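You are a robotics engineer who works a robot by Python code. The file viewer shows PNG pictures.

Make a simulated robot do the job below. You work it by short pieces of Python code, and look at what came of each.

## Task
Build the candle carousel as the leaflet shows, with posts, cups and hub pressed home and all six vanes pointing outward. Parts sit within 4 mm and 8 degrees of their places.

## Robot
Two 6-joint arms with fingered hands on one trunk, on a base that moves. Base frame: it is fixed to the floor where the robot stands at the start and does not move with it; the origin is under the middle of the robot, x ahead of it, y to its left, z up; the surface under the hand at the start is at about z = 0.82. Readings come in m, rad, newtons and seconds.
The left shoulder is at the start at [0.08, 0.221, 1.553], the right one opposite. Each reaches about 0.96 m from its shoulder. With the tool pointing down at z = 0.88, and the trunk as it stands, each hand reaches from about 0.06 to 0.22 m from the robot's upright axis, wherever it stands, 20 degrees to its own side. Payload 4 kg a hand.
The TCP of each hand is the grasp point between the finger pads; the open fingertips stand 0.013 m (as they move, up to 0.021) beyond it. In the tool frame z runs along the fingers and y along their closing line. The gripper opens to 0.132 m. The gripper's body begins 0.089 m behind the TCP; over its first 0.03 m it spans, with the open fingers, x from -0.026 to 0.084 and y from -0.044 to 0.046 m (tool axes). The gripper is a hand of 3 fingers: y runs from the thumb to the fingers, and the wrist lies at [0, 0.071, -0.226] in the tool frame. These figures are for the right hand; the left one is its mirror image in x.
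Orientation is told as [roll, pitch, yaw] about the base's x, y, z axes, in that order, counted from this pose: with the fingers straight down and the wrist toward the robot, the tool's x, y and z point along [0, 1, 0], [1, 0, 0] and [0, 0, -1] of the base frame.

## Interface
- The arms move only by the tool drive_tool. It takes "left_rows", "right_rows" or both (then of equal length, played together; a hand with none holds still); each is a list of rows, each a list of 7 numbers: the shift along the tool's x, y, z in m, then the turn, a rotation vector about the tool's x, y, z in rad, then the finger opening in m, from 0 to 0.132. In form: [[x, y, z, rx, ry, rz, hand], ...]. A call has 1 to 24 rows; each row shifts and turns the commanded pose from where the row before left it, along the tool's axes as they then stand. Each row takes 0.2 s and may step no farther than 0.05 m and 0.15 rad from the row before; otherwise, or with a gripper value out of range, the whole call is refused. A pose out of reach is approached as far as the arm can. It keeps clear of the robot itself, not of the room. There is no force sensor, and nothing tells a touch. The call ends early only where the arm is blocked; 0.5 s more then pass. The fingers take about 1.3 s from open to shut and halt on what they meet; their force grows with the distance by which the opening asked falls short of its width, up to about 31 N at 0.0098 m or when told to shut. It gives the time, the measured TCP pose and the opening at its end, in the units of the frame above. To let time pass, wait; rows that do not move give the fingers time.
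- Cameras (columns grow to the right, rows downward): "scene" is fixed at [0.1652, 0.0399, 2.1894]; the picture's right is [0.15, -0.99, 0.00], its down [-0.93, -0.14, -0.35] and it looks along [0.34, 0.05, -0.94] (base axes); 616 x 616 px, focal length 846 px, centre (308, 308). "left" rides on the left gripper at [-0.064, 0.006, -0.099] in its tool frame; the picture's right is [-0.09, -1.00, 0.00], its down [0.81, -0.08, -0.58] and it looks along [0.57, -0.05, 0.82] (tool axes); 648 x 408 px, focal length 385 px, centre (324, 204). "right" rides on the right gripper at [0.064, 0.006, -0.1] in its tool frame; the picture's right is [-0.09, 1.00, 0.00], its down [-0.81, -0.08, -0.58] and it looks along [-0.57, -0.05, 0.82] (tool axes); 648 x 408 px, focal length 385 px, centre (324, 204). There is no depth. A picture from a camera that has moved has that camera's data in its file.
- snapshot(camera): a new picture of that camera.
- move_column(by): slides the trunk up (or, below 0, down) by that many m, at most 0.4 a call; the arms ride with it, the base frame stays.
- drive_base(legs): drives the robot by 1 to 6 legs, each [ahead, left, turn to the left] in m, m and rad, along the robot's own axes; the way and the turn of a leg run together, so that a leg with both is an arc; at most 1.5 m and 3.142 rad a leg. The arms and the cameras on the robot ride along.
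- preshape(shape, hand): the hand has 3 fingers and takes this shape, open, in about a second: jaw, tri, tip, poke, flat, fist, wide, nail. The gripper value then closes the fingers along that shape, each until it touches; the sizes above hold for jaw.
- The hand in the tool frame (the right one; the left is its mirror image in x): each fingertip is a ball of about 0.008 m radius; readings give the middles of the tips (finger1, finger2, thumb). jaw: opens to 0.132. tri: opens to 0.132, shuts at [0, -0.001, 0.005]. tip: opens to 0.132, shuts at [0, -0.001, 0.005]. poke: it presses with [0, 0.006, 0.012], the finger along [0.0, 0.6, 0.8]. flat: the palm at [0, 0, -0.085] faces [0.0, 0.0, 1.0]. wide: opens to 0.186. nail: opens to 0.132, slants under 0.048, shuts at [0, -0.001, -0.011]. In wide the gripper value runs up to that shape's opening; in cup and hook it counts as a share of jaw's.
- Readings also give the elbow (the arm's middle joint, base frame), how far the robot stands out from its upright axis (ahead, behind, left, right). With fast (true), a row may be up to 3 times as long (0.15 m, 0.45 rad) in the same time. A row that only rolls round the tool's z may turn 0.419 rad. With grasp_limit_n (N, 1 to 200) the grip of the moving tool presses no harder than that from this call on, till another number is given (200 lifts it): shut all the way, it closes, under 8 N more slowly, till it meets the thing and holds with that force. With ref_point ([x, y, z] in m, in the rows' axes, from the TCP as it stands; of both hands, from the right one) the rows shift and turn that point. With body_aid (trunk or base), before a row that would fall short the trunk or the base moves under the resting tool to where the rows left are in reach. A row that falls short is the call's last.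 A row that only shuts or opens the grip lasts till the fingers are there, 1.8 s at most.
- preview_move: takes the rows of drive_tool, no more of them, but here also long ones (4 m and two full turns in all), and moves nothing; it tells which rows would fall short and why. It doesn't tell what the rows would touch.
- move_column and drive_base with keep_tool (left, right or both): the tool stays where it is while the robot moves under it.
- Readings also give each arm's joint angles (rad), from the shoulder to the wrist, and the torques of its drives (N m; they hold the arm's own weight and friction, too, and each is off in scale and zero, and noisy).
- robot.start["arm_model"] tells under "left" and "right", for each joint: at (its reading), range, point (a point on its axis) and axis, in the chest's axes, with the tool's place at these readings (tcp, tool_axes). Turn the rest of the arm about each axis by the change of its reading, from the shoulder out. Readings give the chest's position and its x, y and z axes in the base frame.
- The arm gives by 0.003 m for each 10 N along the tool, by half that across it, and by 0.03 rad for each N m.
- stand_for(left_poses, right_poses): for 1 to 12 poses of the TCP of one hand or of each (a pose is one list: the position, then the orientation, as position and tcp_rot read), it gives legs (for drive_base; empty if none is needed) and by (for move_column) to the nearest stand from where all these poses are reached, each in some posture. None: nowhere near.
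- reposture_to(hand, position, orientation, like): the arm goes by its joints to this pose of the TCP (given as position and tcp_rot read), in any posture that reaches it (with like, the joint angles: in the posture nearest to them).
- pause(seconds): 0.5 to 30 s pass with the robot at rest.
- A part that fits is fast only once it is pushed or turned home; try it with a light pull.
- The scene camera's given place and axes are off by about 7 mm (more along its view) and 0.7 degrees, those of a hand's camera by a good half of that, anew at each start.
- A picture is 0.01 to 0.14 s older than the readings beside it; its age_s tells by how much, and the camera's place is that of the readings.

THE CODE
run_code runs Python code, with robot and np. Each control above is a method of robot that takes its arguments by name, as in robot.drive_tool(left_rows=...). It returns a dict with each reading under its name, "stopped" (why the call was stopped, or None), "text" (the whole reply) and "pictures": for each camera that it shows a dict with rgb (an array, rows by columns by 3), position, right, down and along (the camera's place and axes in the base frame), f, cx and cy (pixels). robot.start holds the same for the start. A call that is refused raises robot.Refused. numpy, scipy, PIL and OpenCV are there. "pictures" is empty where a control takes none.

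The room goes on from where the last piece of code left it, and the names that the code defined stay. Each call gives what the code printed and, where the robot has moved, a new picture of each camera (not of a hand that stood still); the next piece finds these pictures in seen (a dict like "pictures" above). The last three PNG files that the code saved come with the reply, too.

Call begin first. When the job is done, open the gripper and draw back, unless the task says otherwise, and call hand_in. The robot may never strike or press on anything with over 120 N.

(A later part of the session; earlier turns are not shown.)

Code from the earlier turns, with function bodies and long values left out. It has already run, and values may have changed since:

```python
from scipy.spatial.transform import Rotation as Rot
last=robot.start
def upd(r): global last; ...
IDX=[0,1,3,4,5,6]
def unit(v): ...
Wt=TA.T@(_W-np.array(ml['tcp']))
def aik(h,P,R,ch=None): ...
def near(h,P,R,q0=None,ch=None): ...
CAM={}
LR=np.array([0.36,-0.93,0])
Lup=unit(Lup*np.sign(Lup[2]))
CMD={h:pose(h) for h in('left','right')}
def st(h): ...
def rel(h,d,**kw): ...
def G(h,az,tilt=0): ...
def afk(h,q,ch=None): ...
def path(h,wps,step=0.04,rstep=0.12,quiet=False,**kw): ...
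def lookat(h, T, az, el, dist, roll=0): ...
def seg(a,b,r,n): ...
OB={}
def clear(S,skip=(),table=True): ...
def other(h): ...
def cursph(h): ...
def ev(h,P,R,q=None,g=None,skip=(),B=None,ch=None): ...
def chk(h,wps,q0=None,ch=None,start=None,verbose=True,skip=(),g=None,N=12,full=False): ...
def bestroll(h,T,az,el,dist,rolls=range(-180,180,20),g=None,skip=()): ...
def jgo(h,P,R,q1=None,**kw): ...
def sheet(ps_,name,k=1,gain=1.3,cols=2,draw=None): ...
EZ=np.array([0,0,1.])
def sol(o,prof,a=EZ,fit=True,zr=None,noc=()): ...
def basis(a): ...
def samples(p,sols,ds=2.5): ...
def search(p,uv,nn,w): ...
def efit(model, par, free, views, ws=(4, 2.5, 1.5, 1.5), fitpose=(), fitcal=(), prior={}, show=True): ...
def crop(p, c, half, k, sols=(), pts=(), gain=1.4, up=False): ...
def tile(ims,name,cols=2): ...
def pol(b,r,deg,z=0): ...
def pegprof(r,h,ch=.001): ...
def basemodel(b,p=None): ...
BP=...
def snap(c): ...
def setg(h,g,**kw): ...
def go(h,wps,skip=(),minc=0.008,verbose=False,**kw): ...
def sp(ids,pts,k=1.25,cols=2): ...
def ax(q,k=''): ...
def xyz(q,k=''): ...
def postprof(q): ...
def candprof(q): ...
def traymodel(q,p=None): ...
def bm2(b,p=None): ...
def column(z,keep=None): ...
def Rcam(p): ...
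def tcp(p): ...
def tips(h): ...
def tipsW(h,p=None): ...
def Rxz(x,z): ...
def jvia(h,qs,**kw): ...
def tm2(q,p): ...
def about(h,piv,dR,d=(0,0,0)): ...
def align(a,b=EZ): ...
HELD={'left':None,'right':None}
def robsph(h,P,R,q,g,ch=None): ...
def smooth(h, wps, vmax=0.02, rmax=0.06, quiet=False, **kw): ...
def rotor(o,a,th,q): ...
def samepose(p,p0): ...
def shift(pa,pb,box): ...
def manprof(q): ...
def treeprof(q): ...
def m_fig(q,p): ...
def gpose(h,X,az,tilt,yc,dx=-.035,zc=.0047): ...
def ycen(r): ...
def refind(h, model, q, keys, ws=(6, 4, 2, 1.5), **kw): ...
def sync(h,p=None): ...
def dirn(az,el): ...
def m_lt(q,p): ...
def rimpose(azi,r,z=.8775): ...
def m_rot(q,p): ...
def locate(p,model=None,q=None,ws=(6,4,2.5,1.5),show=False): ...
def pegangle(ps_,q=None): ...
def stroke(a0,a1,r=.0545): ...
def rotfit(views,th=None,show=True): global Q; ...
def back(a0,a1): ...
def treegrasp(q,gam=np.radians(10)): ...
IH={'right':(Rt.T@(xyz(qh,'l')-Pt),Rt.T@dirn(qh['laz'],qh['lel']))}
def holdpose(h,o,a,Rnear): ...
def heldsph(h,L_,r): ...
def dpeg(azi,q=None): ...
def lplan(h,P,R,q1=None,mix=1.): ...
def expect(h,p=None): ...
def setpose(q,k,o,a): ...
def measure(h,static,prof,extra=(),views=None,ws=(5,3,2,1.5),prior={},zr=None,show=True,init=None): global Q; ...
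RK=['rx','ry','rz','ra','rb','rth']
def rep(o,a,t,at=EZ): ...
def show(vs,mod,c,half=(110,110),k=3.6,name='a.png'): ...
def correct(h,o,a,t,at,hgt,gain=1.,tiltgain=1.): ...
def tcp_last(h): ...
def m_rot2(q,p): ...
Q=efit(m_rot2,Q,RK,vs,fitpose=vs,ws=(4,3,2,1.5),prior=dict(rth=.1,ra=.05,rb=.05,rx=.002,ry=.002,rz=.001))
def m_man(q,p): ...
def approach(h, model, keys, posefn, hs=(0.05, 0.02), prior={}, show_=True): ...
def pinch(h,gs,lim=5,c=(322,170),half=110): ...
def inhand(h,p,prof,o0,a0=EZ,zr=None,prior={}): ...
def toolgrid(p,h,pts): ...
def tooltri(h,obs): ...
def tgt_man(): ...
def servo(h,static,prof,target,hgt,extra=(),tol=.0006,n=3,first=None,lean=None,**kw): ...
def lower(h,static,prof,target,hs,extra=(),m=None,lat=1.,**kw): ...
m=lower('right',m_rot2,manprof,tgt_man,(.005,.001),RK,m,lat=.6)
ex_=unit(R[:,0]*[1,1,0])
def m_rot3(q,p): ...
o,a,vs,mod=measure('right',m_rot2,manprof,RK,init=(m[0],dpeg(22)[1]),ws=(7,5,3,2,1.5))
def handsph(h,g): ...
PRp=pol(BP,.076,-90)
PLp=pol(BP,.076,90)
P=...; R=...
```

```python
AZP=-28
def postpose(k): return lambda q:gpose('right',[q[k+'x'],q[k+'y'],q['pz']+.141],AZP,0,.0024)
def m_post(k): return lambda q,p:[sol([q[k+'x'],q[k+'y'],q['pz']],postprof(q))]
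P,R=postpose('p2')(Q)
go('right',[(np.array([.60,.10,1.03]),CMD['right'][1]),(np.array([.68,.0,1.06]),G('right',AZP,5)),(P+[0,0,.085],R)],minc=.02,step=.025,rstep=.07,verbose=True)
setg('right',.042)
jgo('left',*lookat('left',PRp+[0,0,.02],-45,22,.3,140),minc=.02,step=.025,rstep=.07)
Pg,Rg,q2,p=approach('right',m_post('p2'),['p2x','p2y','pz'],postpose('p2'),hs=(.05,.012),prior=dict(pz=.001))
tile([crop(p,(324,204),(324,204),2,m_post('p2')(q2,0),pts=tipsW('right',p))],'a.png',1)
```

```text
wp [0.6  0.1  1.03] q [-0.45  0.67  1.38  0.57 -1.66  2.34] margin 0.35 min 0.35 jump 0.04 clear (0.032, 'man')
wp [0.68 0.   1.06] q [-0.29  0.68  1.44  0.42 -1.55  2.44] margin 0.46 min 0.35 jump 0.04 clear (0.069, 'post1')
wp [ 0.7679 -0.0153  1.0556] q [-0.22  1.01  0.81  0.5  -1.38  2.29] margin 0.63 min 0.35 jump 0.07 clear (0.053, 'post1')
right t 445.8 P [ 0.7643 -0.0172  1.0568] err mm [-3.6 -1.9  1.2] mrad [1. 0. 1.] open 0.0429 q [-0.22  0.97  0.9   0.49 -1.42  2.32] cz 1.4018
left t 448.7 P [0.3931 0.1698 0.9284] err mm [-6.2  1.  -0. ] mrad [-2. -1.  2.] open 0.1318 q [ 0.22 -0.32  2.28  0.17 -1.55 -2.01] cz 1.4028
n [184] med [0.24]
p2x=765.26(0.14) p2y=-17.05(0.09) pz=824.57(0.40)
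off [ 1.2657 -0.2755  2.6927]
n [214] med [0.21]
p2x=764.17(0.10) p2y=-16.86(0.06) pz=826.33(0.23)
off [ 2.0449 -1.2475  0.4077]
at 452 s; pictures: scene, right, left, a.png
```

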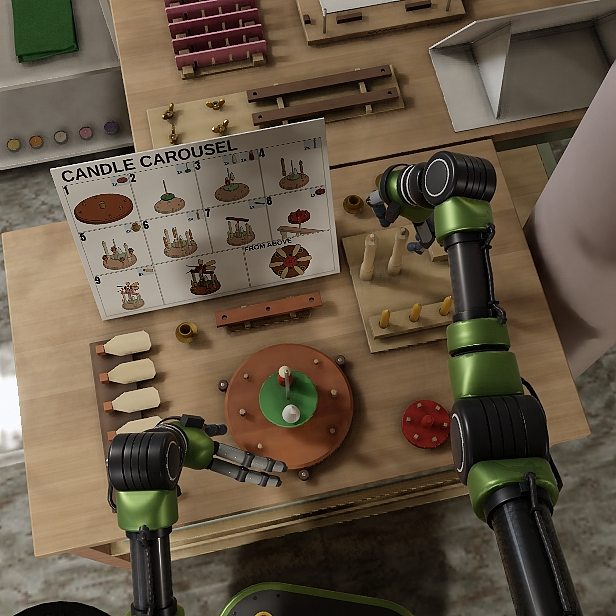

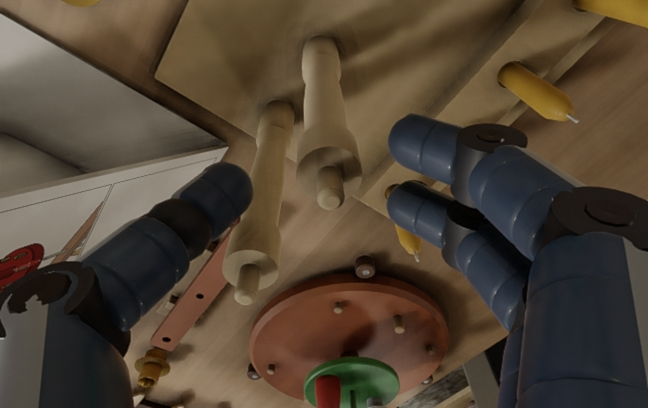

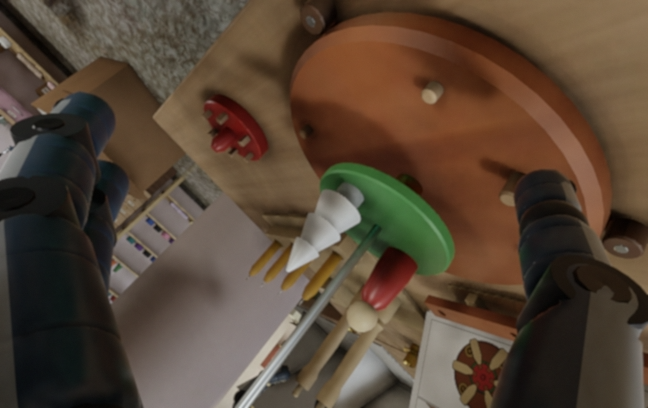

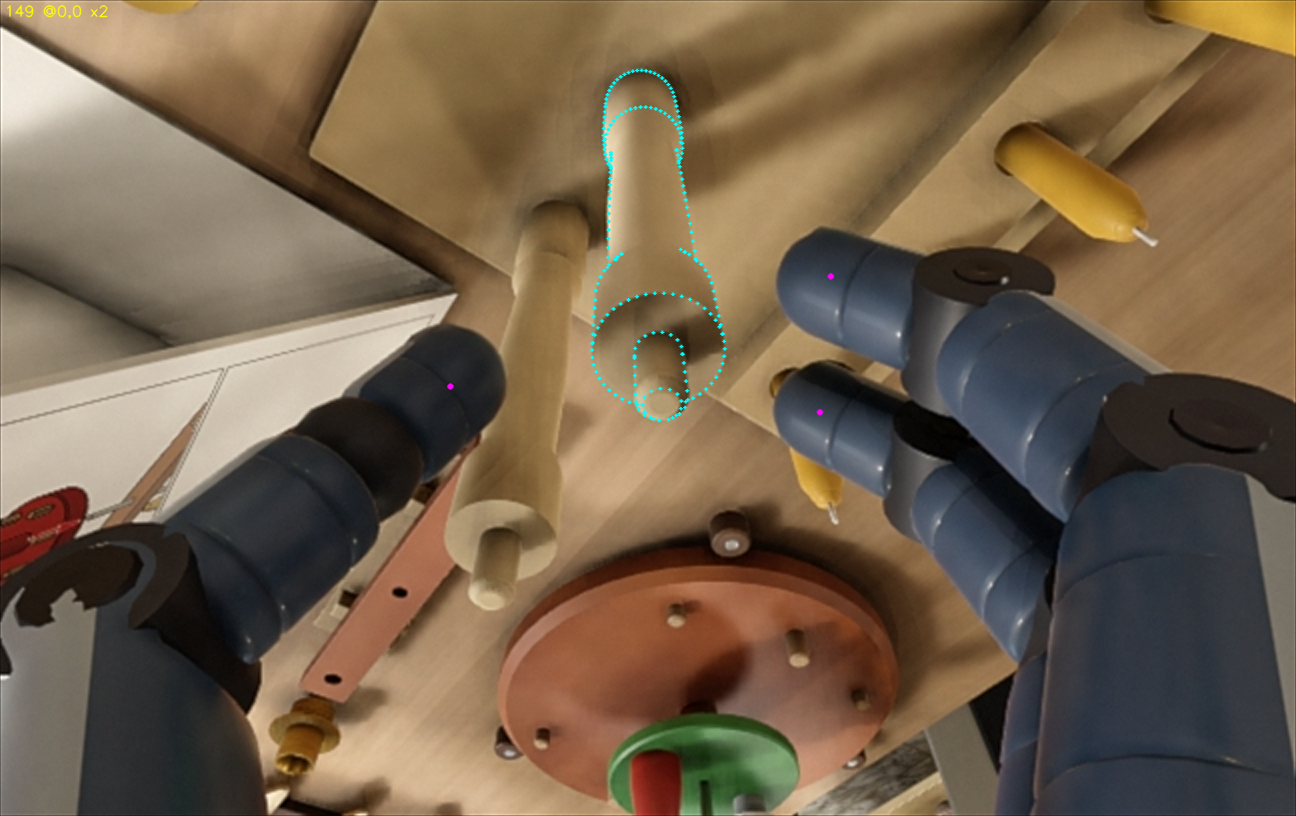

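```python
sync('left')
smooth('right',[(Pg,Rg)],vmax=.006)
setg('right',.028);p0=snap('right')
pa=pinch('right',(.021,.0175,.014,.0105,.007))
pa=pinch('right',(.003,),12)
rel('right',[0,0,.025],step=.003);tips('right');pb=snap('right')
Pt,Rt=tcp(pb);qh,mod=inhand('right',pb,postprof,Pt+Rt@np.array([0,.0018,.0047])-[0,0,.141])
tile([crop(x,(322,140),(100,130),2.8,gain=1.6) for x in(p0,pa)]+[crop(pb,(322,140),(100,130),2.8,mod(qh,0),gain=1.6)],'a.png',3)
```

```text
sync left [-6.8495  0.1081  0.7531] [-1.8688 -2.0561  0.5347]
right t 452.9 P [ 0.7657 -0.0175  0.9704] err mm [-1.7 -1.7 -1.9] mrad [0. 0. 3.] open 0.0429 q [-0.22  0.94  0.71  0.52 -1.22  2.21] cz 1.4027
right open 0.0195 tips [[12.6, 17.5, 4.1], [-11.6, 18.5, 5.3], [0.2, -19.2, 3.9]]
right open 0.0173 tips [[11.7, 17.2, 5.3], [-12.2, 17.1, 4.3], [0.0, -17.6, 3.9]]
right open 0.0155 tips [[12.3, 15.1, 5.6], [-11.7, 14.1, 3.8], [-0.4, -15.5, 4.0]]
right open 0.0155 tips [[12.3, 15.1, 5.6], [-11.7, 14.1, 3.8], [-0.4, -15.5, 4.0]]
right open 0.0155 tips [[12.3, 15.1, 5.6], [-11.7, 14.1, 3.8], [-0.4, -15.5, 4.0]]
right open 0.0157 tips [[12.0, 14.1, 3.9], [-12.3, 12.2, 3.7], [-0.4, -13.7, 3.0]]
right t 463.8 P [ 0.7654 -0.0166  0.9959] err mm [-2.  -0.8 -1.4] mrad [0. 1. 2.] open 0.0147 q [-0.22  0.94  0.78  0.51 -1.29  2.24] cz 1.4027
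right open 0.0147 tips [[12.8, 14.5, 5.0], [-12.3, 12.2, 3.7], [-0.4, -13.7, 3.0]]
n [223] med [0.24]
hx=765.31(0.11) hy=-18.41(0.09) hz=852.14(0.24) ha=-1.51(1.00) hb=-10.15(0.70)
in hand [ -0.0815  -3.774  144.1049] [ 0.004   0.0455 -0.999 ]
at 464 s; pictures: scene, right, a.png
```

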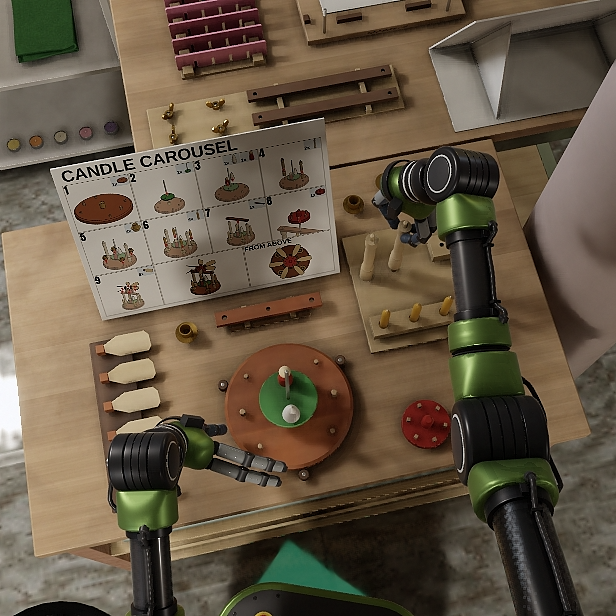

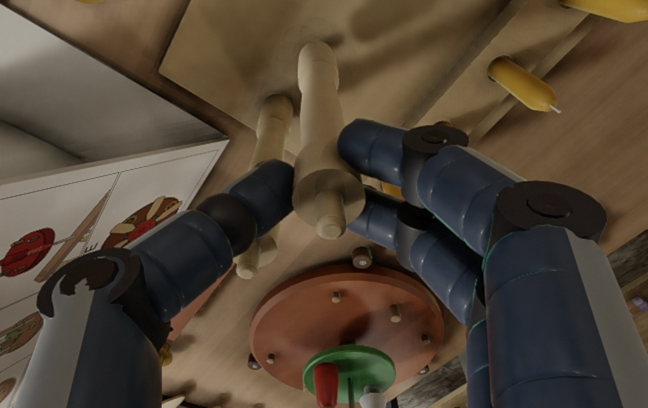

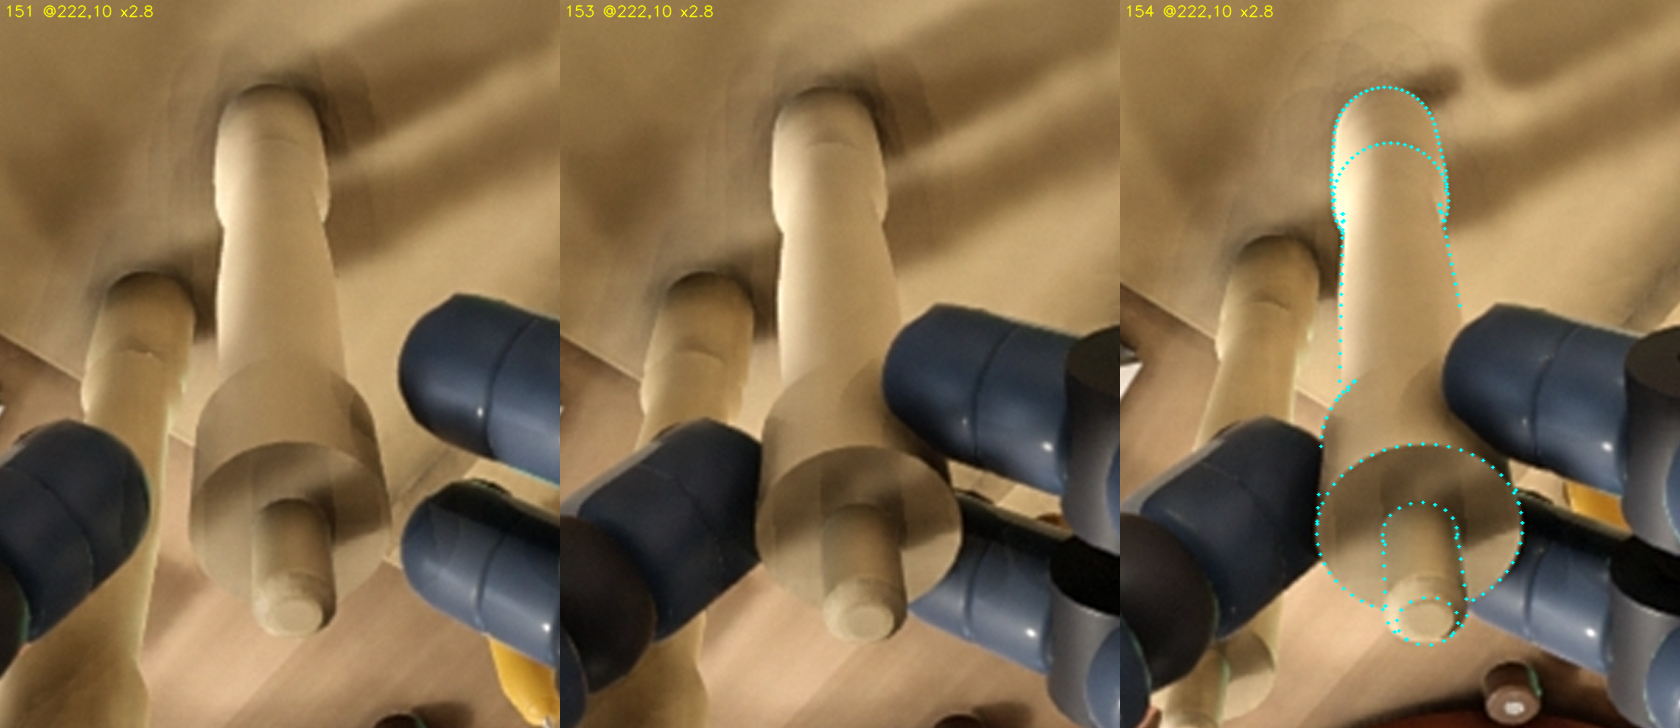

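```python
heldsph('right',.165,.011);del OB['post2']
def findview(h,T,azs,els,ds,B=None,N=1500,ch=None,seed=0,minc=.03,uv=((240,410),(90,320)),wq=.04):
    rs=np.random.RandomState(seed);q0=near(h,*CMD[h])[0];out=[];B=cursph(other(h)) if B is None else B
    for i in range(N):
        az,el,d=rs.uniform(*azs),rs.uniform(*els),rs.uniform(*ds);P,R=lookat(h,T,az,el,d,rs.uniform(-180,180))
        C=P+R@CAM[h][0];Rc=R@CAM[h][1];u,v=rs.uniform(*uv[0]),rs.uniform(*uv[1])
        dR=align(Rc@np.array([(u-324)/385,(v-204)/385,1]),Rc[:,2]);R=dR@R;P=C-R@CAM[h][0]
        for q,m in aik(h,P,R,ch)[:2]:
            m=min(m,(q[1]+.42)*2,abs(q[4])-.15)
            if m<.12 or np.sign(q[4])!=np.sign(q0[4]): continue
            c=ev(h,P,R,q,B=B,ch=ch)[2]
            if c[0]<minc: continue
            out.append((min(m,.3)+4*min(c[0],.05)-wq*np.abs(q-q0).sum()-1.5*d,P,R,q,c,(round(az),round(el),round(d,2),round(u),round(v))))
    out.sort(key=lambda x:-x[0])
    for o in out[:3]: print(round(o[0],2),o[1],np.round(o[3],2),o[4],o[5])
    return out
def placesph(h,t,Rn,hs=(0,.04)):
    S=[]
    for hh in hs:
        P,R=holdpose(h,t+[0,0,hh],EZ,Rn);S.append(robsph(h,P,R,near(h,P,R)[0],.04))
    return np.vstack(S)
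Rn=CMD['right'][1]
ov=findview('left',PRp+[0,0,.015],(-27,-5),(15,35),(.19,.28),placesph('right',PRp,Rn))
```

```text
-0.11 [0.4486 0.1117 0.9232] [-0.57 -0.31  2.19 -0.86 -1.51 -1.14] (0.032, 'rotor') (-25, 28, 0.23, 251, 127)
-0.11 [0.4299 0.1182 0.9393] [-0.39 -0.31  2.31 -0.54 -1.63 -1.16] (0.038, 'rotor') (-25, 31, 0.25, 277, 116)
-0.13 [0.4093 0.0917 0.952 ] [-0.2  -0.29  2.34 -0.09 -1.79 -1.12] (0.033, 'peg135') (-20, 34, 0.27, 351, 169)
at 464 s; pictures: none, as the robot has not moved
```

```python
def goview(h,ov,via=(0,0,.06),minc=.02):
    for o in ov[:6]:
        for v in(np.zeros(3),np.array(via),np.array(via)*2):
            for mix in(1,.5,0):
                W=lplan(h,o[1],o[2],o[3],mix);N=len(W);W=[(w[0]+v*np.sin(np.pi*(i+1)/N),w[1]) for i,w in enumerate(W)]
                r=chk(h,W,verbose=False,full=True,N=1 if N>8 else 3)
                if r[0]>.04 and r[1][0]>minc and r[2]<.5:
                    print('view',o[5],r);return path(h,W,step=.03,rstep=.09)
    raise Exception('no path')
goview('left',ov)
P,R=holdpose('right',PRp+[0,0,.03],EZ,Rn)
W=[(CMD['right'][0]+[0,0,.085],Rn),(np.array([.60,.0,1.085]),R),(P+[.02,-.02,.03],R),(P,R)]
r=chk('right',W,full=True)
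if r[0]>.03 and r[1][0]>.01:
    smooth('right',W,vmax=.02)
    Q['rth']=np.radians(198.2)
    o,a,vs,mod=measure('right',m_rot3,postprof,ws=(8,5,3,2,1.5));rep(o,a,PRp)
    show(vs,mod,o+[0,0,.0],half=(110,110))
```

```text
view (-25, 28, 0.23, 251, 127) (0.27400388050333335, (0.032, 'rotor'), np.float64(0.08868551819416111))
left t 466.7 P [0.4509 0.1104 0.9227] err mm [ 2.3 -1.3 -0.5] mrad [ 0. -3.  0.] open 0.1318 q [-0.59 -0.31  2.19 -0.87 -1.51 -1.13] cz 1.4027
wp [ 0.7674 -0.0158  1.0823] q [-0.22  1.02  0.87  0.49 -1.43  2.33] margin 0.57 min 0.57 jump 0.06 clear (0.024, 'post1')
wp [0.6   0.    1.085] q [-0.33  0.59  1.71  0.43 -1.77  2.59] margin 0.23 min 0.23 jump 0.11 clear (0.023, 'post1')
wp [0.5434 0.0356 1.0475] q [-0.44  0.45  1.83  0.38 -1.72  2.66] margin 0.29 min 0.23 jump 0.11 clear (0.049, 'peg-90')
wp [0.5234 0.0556 1.0175] q [-0.49  0.39  1.83  0.34 -1.65  2.68] margin 0.32 min 0.23 jump 0.11 clear (0.014, 'peg-90')
right t 475.2 P [0.5214 0.0536 1.0176] err mm [-2.  -2.   0.1] mrad [ 3. -0.  3.] open 0.0135 q [-0.49  0.37  1.86  0.35 -1.66  2.68] cz 1.4026
n [510, 992] med [0.27, 0.39]
hx=523.93(0.11) hy=50.15(0.07) hz=874.83(0.10) ha=-22.30(0.97) hb=6.14(0.77)
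height 31.5 lateral [ 1.4  -2.74  0.  ] tilt mrad [-22.   6.]
at 475 s; pictures: scene, right, left, a.png
```

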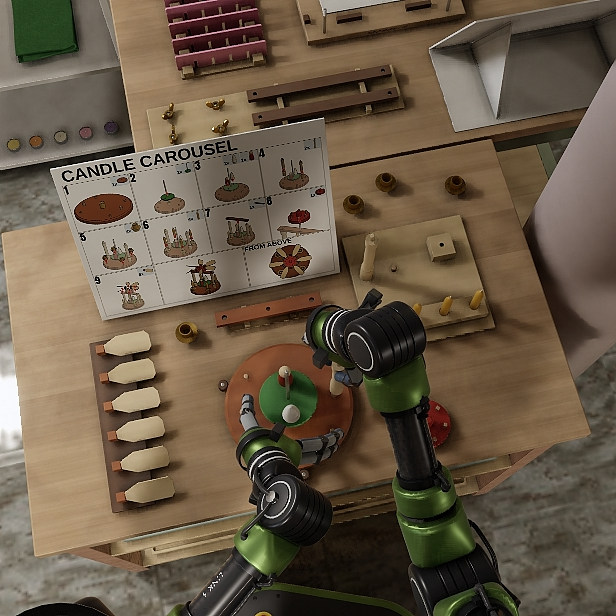

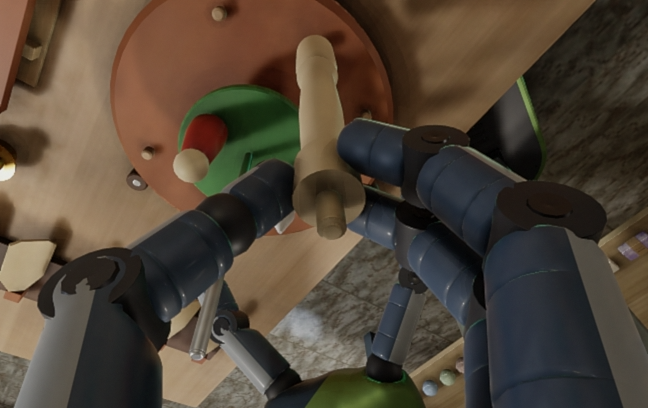

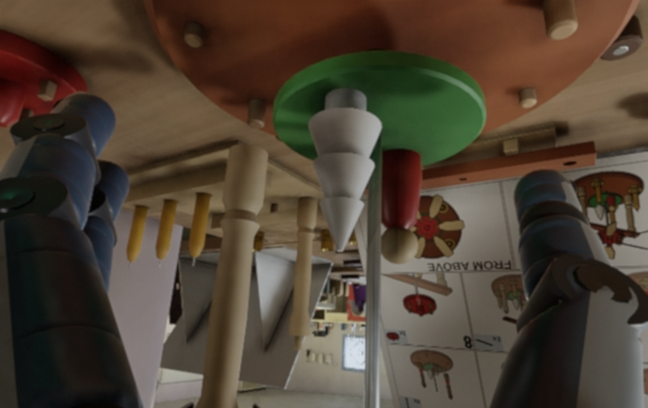

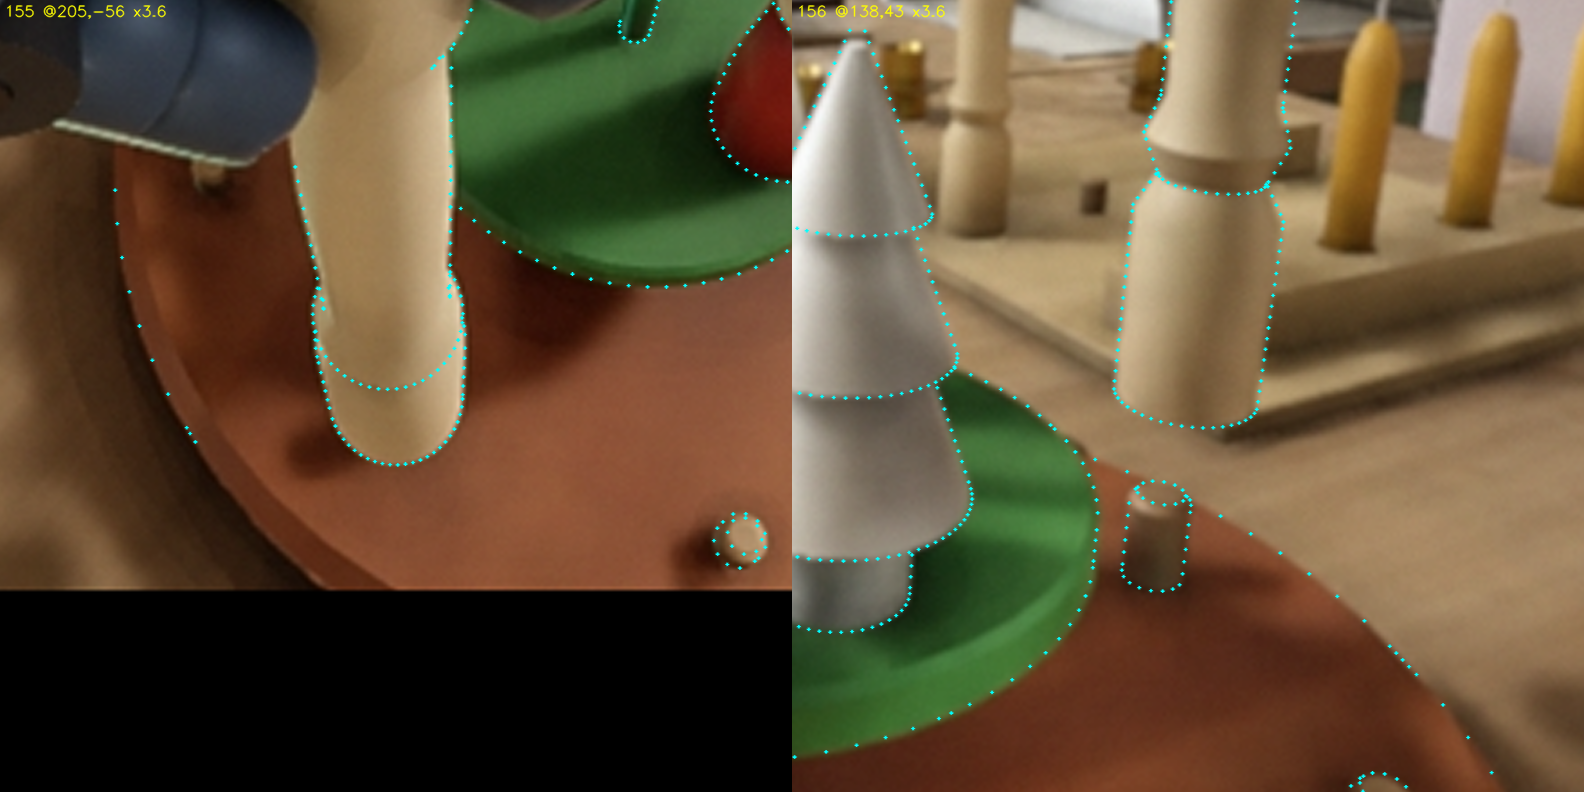

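```python
tg=lambda:(PRp,EZ)
m=servo('right',m_rot3,postprof,tg,.018,first=(o,a,vs,mod))
m=lower('right',m_rot3,postprof,tg,(.011,.006,.002),(),m,lat=.6);st('right')
show(m[2],m[3],m[0]+[0,0,.01])
```

```text
height 31.5 lateral [ 1.4  -2.74  0.  ] tilt mrad [-22.   6.]
height 18.5 lateral [-0.19 -0.62  0.  ] tilt mrad [-2.  1.]
height 17.9 lateral [-3.38  0.17  0.  ] tilt mrad [23.  2.]
height 18.3 lateral [-0.87  0.13  0.  ] tilt mrad [3. 0.]
height 10.9 lateral [0.32 0.03 0.  ] tilt mrad [6. 1.]
   in hand [  0.276   -2.2077 143.1285] [ 0.0064  0.0338 -0.9994] rotor [ -0.5  -1.  198.2]
height 4.9 lateral [0.27 0.02 0.  ] tilt mrad [0. 6.]
   in hand [  1.3437  -2.0833 143.0515] [-0.0007  0.0332 -0.9994] rotor [ -0.5  -1.  198.2]
height 2.8 lateral [ 0.41 -0.    0.  ] tilt mrad [0. 1.]
   in hand [  1.0351  -2.6437 143.0759] [ 0.0012  0.0372 -0.9993] rotor [ -0.5  -1.  198.2]
right t 480.8 P [0.5239 0.0558 0.9892] err mm [-2.1 -1.7  0.4] mrad [-0.  1.  1.] open 0.0139 q [-0.49  0.34  1.81  0.35 -1.58  2.66] cz 1.4025
at 481 s; pictures: scene, right, a.png
```

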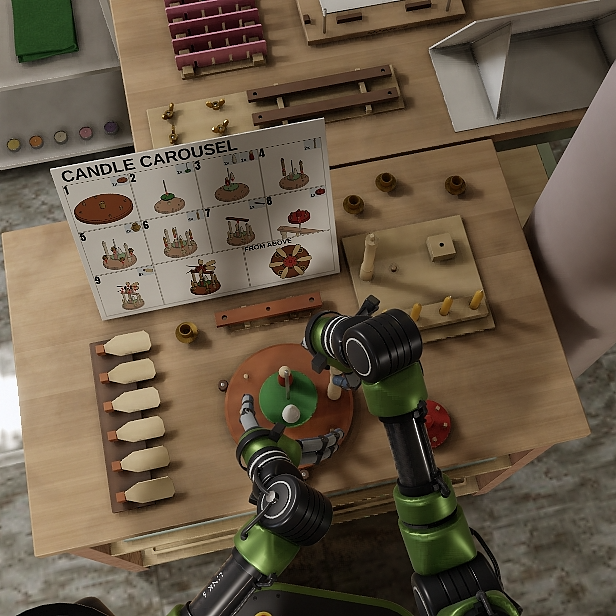

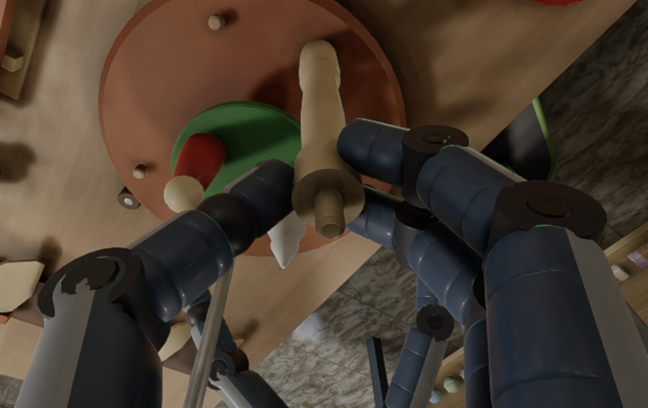

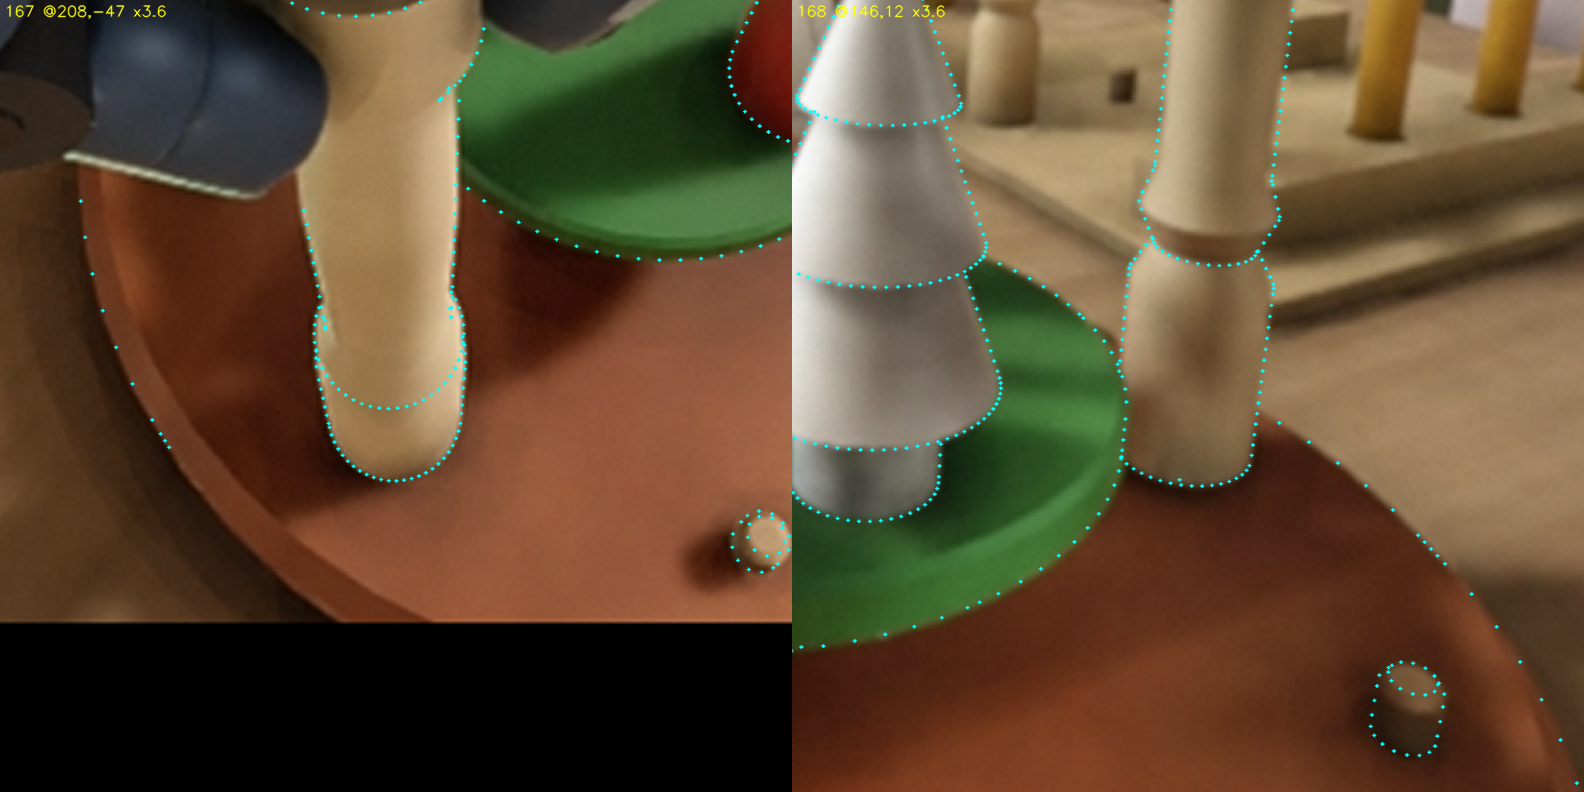

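```python
import inspect
m=measure('right',m_rot3,postprof,show=False);rep(m[0],m[1],PRp)
show(m[2],None,PRp+[0,0,.02],half=(130,100),k=3.)
sheet([snap('left'),snap('right')],'b.png',k=1.25)
st('right');tips('right');print(last['text'])
```

```text
height 2.7 lateral [ 0.41 -0.01  0.  ] tilt mrad [0. 1.]
right t 480.8 P [0.5239 0.0558 0.9892] err mm [-2.1 -1.7  0.4] mrad [-0.  1.  1.] open 0.0139 q [-0.49  0.34  1.81  0.35 -1.58  2.66] cz 1.4025
right open 0.0139 tips [[11.5, 13.3, 4.0], [-12.3, 13.3, 4.7], [-0.4, -13.7, 3.0]]
time_s: 480.8
left_position: [0.4507, 0.1104, 0.9226]
left_tcp_rot: [0.659, 0.012, -1.85]
left_opening: 0.1318
left_shape: jaw
left_fingertips: [[-0.0123, 0.0736, 0.0047], [0.0119, 0.0743, 0.0044], [-0.0006, -0.0748, 0.0047]]
left_joint angles: [-0.585, -0.312, 0.0, 2.185, -0.869, -1.51, -1.134]
left_joint torques: [0.38, 1.95, -1.44, 7.82, -0.75, 0.27, 0.34]
left_elbow: [0.015, 0.2626, 1.0339]
right_position: [0.5239, 0.0558, 0.9892]
right_tcp_rot: [0.0, -0.039, -2.058]
right_opening: 0.0139
right_shape: jaw
right_fingertips: [[0.0115, 0.0133, 0.004], [-0.0123, 0.0133, 0.0047], [-0.0004, -0.0137, 0.003]]
right_joint angles: [-0.492, 0.34, 0.0, 1.812, 0.349, -1.578, 2.656]
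right_joint torques: [0.52, 16.04, 0.16, 6.24, 0.17, 0.66, -0.04]
right_elbow: [0.2201, -0.1443, 1.0594]
right joints allow a turn about the tool's z of: [0.349, -0.873]
trunk travel left (down, up): [-0.654, 0.186]
robot x, y, heading: [0.0014, 0.0019, 0.001]
stands out: [0.606, 0.29, 0.34, 0.317]
chest position: [0.0026, 0.0006, 1.4025]
chest axes: [[1.0, 0.0, -0.0017], [0.0, 1.0, -0.0005], [0.0017, 0.0005, 1.0]]
at 481 s; pictures: a.png, b.png
```

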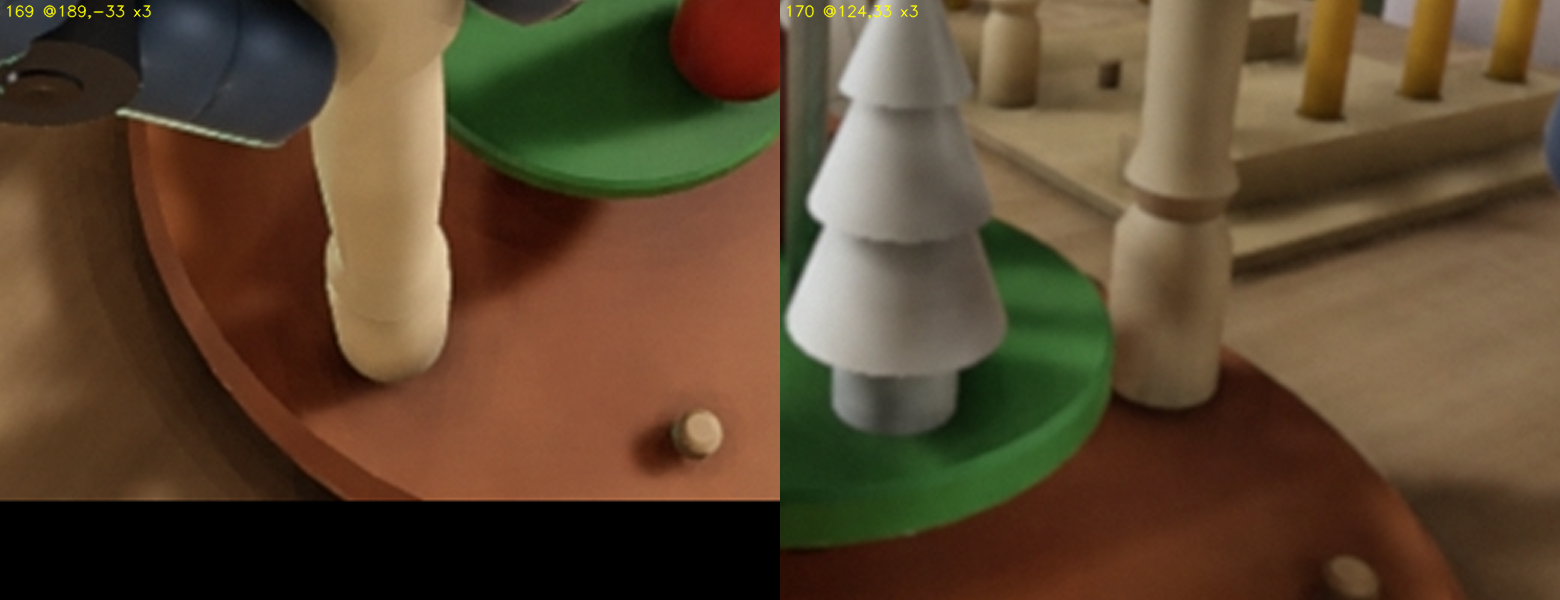

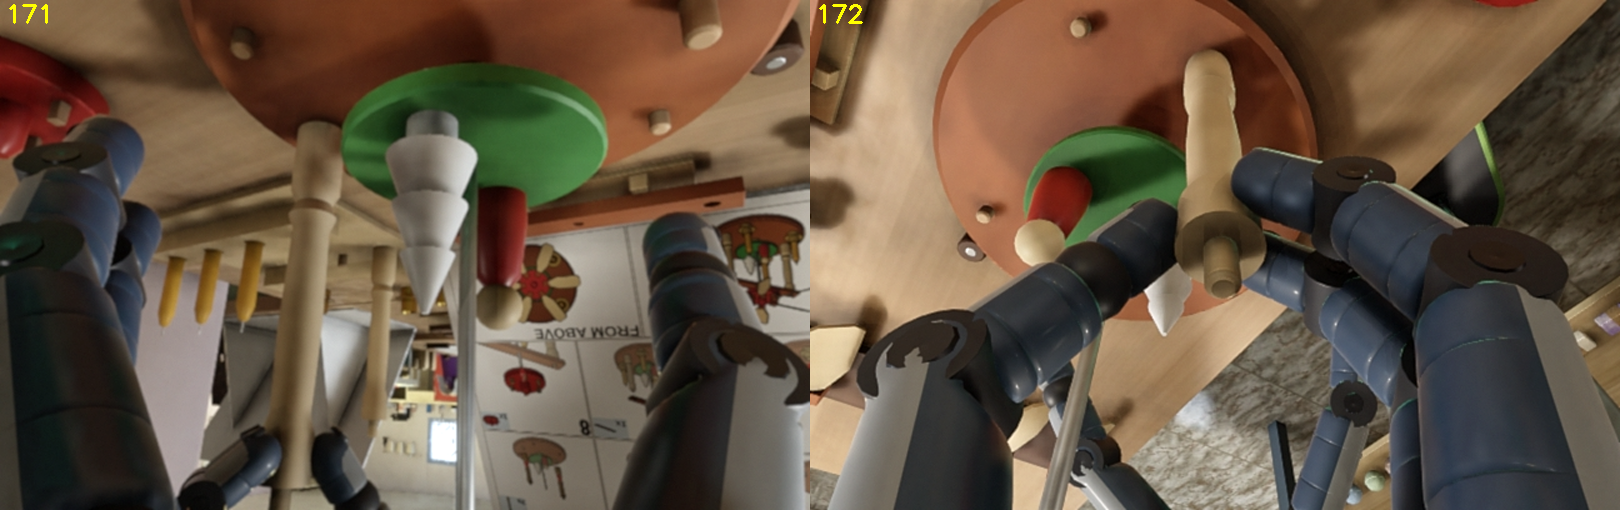

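```python
def tq(h): return np.array(last[h+'_joint torques'])[IDX]
def jac(h):
    q=np.array(last[h+'_joint angles'])[IDX];P0,R0_=afk(h,q)[:2];J=[]
    for k in range(6):
        d=np.zeros(6);d[k]=1e-5;P1,R1=afk(h,q+d)[:2];J.append(np.r_[(P1-P0),Rot.from_matrix(R1@R0_.T).as_rotvec()]/1e-5)
    return np.array(J).T
def force(h,t0):
    J=jac(h)[:3];return np.linalg.lstsq(J.T,tq(h)-t0,rcond=None)[0]
setg('right',0.0,grasp_limit_n=22);upd(robot.pause(seconds=.5));tips('right');t0=tq('right')
for i in range(4):
    rel('right',[0,0,-.002],step=.002,quiet=True)
    m=measure('right',m_rot3,postprof,show=False);rep(m[0],m[1],PRp);print('  cmd z %.1f tcp z %.1f in hand'%(CMD['right'][0][2]*1e3,tcp(m[2][0])[0][2]*1e3),np.round(IH['right'][0]*1e3,1),'F',np.round(force('right',t0),1))
    if m[0][2]-PRp[2]<.0004 and i>0: break
show(m[2],None,PRp+[0,0,.02],half=(130,100),k=3.)
```

```text
right open 0.0136 tips [[11.5, 13.3, 4.0], [-11.6, 12.1, 5.4], [-0.1, -13.7, 2.7]]
Traceback (most recent call last):
  File "code15", line 13, in move
    m=chk(h,[(P,R)],start=CMD[h],verbose=False)
  File "code20", line 50, in chk
    q1,m,c=ev(h,P0+(P-P0)*t,Ra@Rot.from_rotvec(rv*t).as_matrix(),q,g,skip,B,ch)
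           ~~^^^^^^^^^^^^^^^^^^^^^^^^^^^^^^^^^^^^^^^^^^^^^^^^^^^^^^^^^^^^^^^^^^
  File "code20", line 41, in ev
    S=robsph(h,P,R,q,grip[h] if g is None else g,ch);d=clear(S,skip)
                                                       ~~~~~^^^^^^^^
  File "code20", line 26, in clear
    v=S[:,:3]-LO;a=np.maximum(np.abs(v@LR)-.215,0);b=np.maximum(np.abs(v@Lup)-.16,0);c=v@n
                                                                                       ~^~
numpy._core._exceptions._UFuncNoLoopError: ufunc 'matmul' did not contain a loop with signature matching types (dtype('float64'), dtype('<U3')) -> None
at 482 s; pictures: scene
```

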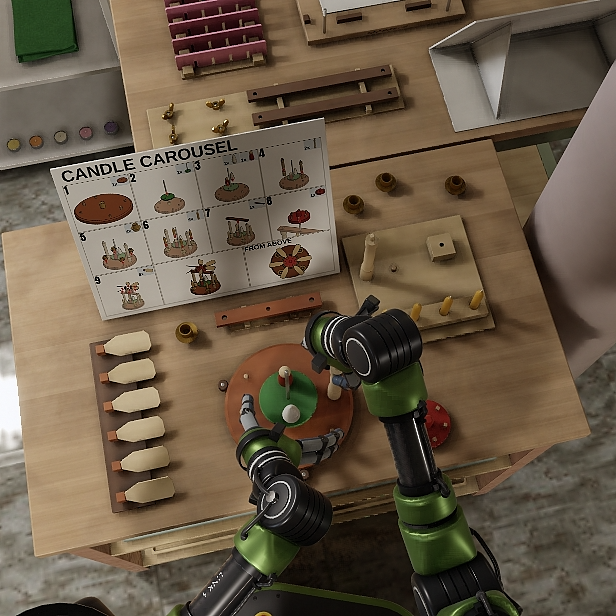

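```python
import dis,types,builtins
n=unit(np.cross(LR,Lup))
def gl(code):
    s={i.argval for i in dis.get_instructions(code) if i.opname=='LOAD_GLOBAL'}
    for c in code.co_consts:
        if isinstance(c,types.CodeType): s|=gl(c)
    return s
use={}
for k_,f_ in list(globals().items()):
    if isinstance(f_,types.FunctionType) and f_.__globals__ is globals():
        for g_ in gl(f_.__code__):
            if not hasattr(builtins,g_) and not callable(globals().get(g_)): use.setdefault(g_,[]).append(k_)
print({k:v[:2] for k,v in use.items()})
src=inspect.getsource(clear).replace('v@n','v@LN');LN=n.copy();exec(src)
t0=tq('right')
for i in range(4):
    rel('right',[0,0,-.002],step=.002,quiet=True)
    m=measure('right',m_rot3,postprof,show=False);rep(m[0],m[1],PRp);print('  cmd z %.1f tcp z %.1f in hand'%(CMD['right'][0][2]*1e3,tcp(m[2][0])[0][2]*1e3),np.round(IH['right'][0]*1e3,1),'F',np.round(force('right',t0),1))
    if m[0][2]-PRp[2]<.0004 and i>0: break
show(m[2],None,PRp+[0,0,.02],half=(130,100),k=3.)
```

```text
{'R0': ['rpy2R', 'R2rpy'], 'np': ['pose', 'proj'], 'last': ['pose', 'chest'], 'AM': ['fk', 'ik'], 'IDX': ['ik', 'st'], 'CMD': ['st', 'move'], 'robot': ['drive', 'snap'], 'grip': ['move', 'path'], 'pics': ['snap', 'tcp_last'], 'LOG': ['snap'], 'Image': ['save', 'sheet'], 'a2': ['aik', 'afk'], 'af': ['aik', 'afk'], 'M7': ['aik', 'afk'], 'L1': ['aik', 'afk'], 'RG': ['aik'], 'a1': ['aik', 'afk'], 'L2': ['aik', 'afk'], 'Wt': ['aik', 'afk'], 'CAM': ['campose', 'findview'], 'LCen': ['leafview'], 'n': ['leafview', 'clear'], 'LR': ['leafview', 'clear'], 'Lup': ['leafview', 'clear'], 'CAL': ['cam', 'leafBA'], 'cv2': ['fingermask', 'rectify'], 'HELD': ['robsph', 'heldsph'], 'OB': ['clear'], 'LO': ['clear'], 'TZ': ['clear'], 'L': ['pointBA'], 'SPD': ['efit'], 'MT':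 ['tcp'], 'BP': ['m_rot', 'rimpose'], 'TIPF': ['rimpose'], 'Q': ['locate', 'pegangle'], 'EZ': ['treegrasp', 'placesph'], 'IH': ['holdpose', 'heldsph'], 'AZP': ['postpose'], 'PRp': ['tg'], 'dis': ['gl'], 'types': ['gl']}
height 1.2 lateral [ 0.35 -0.09  0.  ] tilt mrad [3. 4.]
  cmd z 986.8 tcp z 987.5 in hand [  1.   -2.1 143. ] F [ 0.6  0.4 -0.7]
height -0.3 lateral [ 0.38 -0.1   0.  ] tilt mrad [3. 7.]
  cmd z 984.8 tcp z 986.1 in hand [  1.   -1.8 143. ] F [ 0.7  0.5 -2.1]
at 483 s; pictures: scene, right, a.png
```

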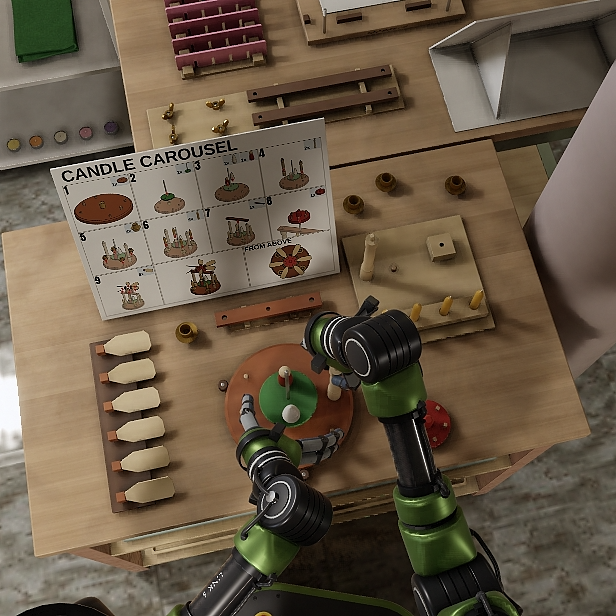

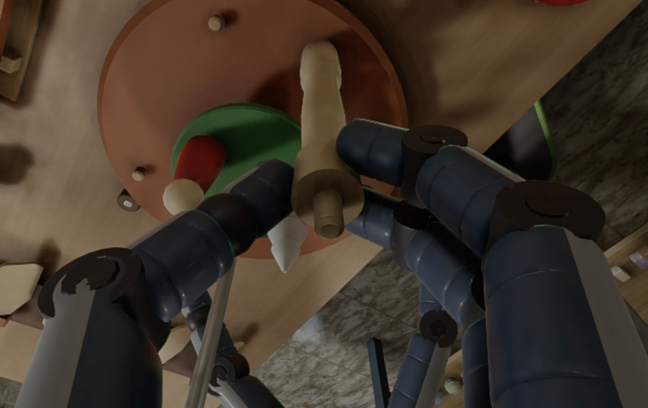

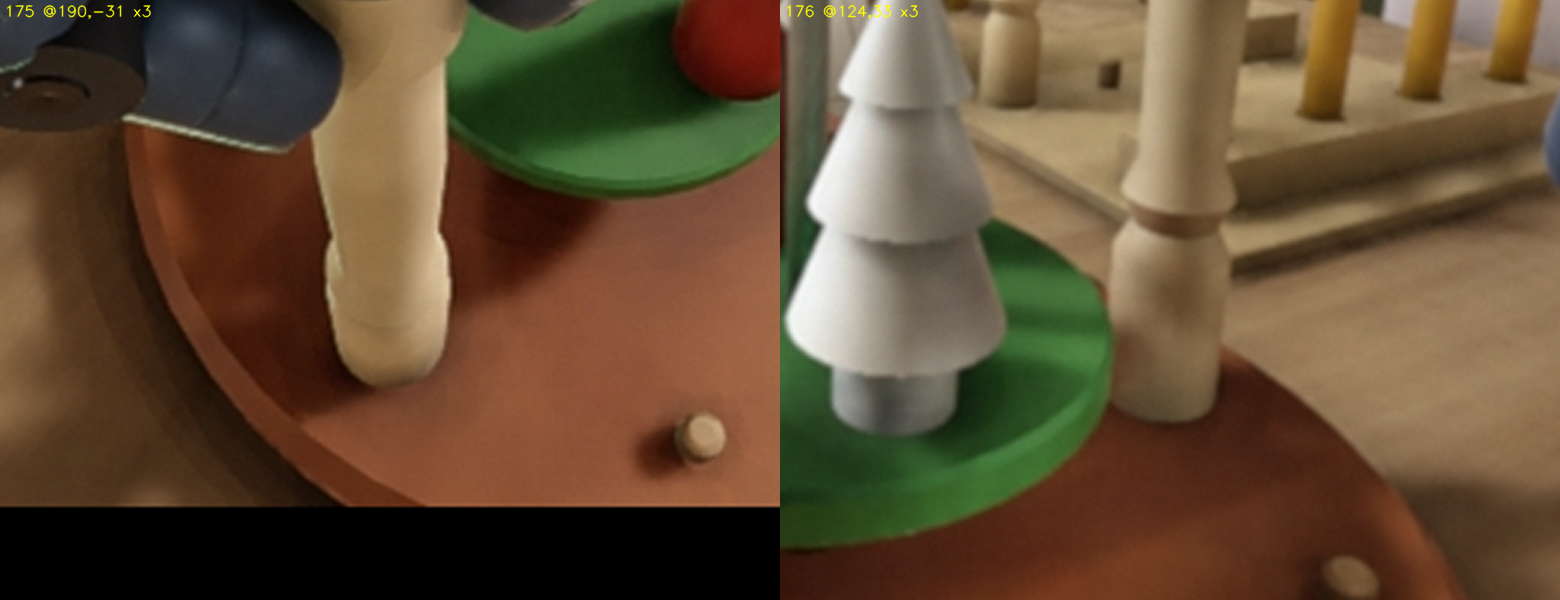

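```python
def pstep(h,dz,prof,t,static=None,**kw):
    global m
    rel(h,[0,0,dz],step=.002,quiet=True)
    m=measure(h,static or m_rot3,prof,show=False,**kw);rep(m[0],m[1],t);F=force(h,t0)
    print('  cmd z %.1f tcp z %.1f in hand'%(CMD[h][0][2]*1e3,tcp(m[2][0])[0][2]*1e3),np.round(IH[h][0]*1e3,1),'F',np.round(F,1));return F
for i in range(4):
    F=pstep('right',-.002,postprof,PRp)
    if F[2]<-17: break
tips('right')
show(m[2],None,PRp+[0,0,.02],half=(130,100),k=3.)
```

```text
height -0.2 lateral [ 0.04 -0.12  0.  ] tilt mrad [4. 0.]
  cmd z 982.8 tcp z 985.6 in hand [  0.4  -2.  142.5] F [ 2.5  1.8 -7.5]
height -0.2 lateral [ 0.07 -0.13  0.  ] tilt mrad [4. 1.]
  cmd z 980.8 tcp z 985.3 in hand [  0.3  -1.7 142.2] F [  2.    1.5 -10.6]
height -0.2 lateral [-0.04 -0.1   0.  ] tilt mrad [5. 0.]
  cmd z 978.8 tcp z 984.9 in hand [  0.2  -1.5 141.7] F [  2.1   2.6 -15.1]
height -0.2 lateral [-0.01 -0.08  0.  ] tilt mrad [5. 1.]
  cmd z 976.8 tcp z 984.7 in hand [  0.2  -1.4 141.6] F [  2.7   3.8 -18.2]
right open 0.0139 tips [[11.5, 13.3, 4.0], [-11.7, 11.7, 4.0], [0.3, -12.7, 3.1]]
at 485 s; pictures: scene, a.png
```

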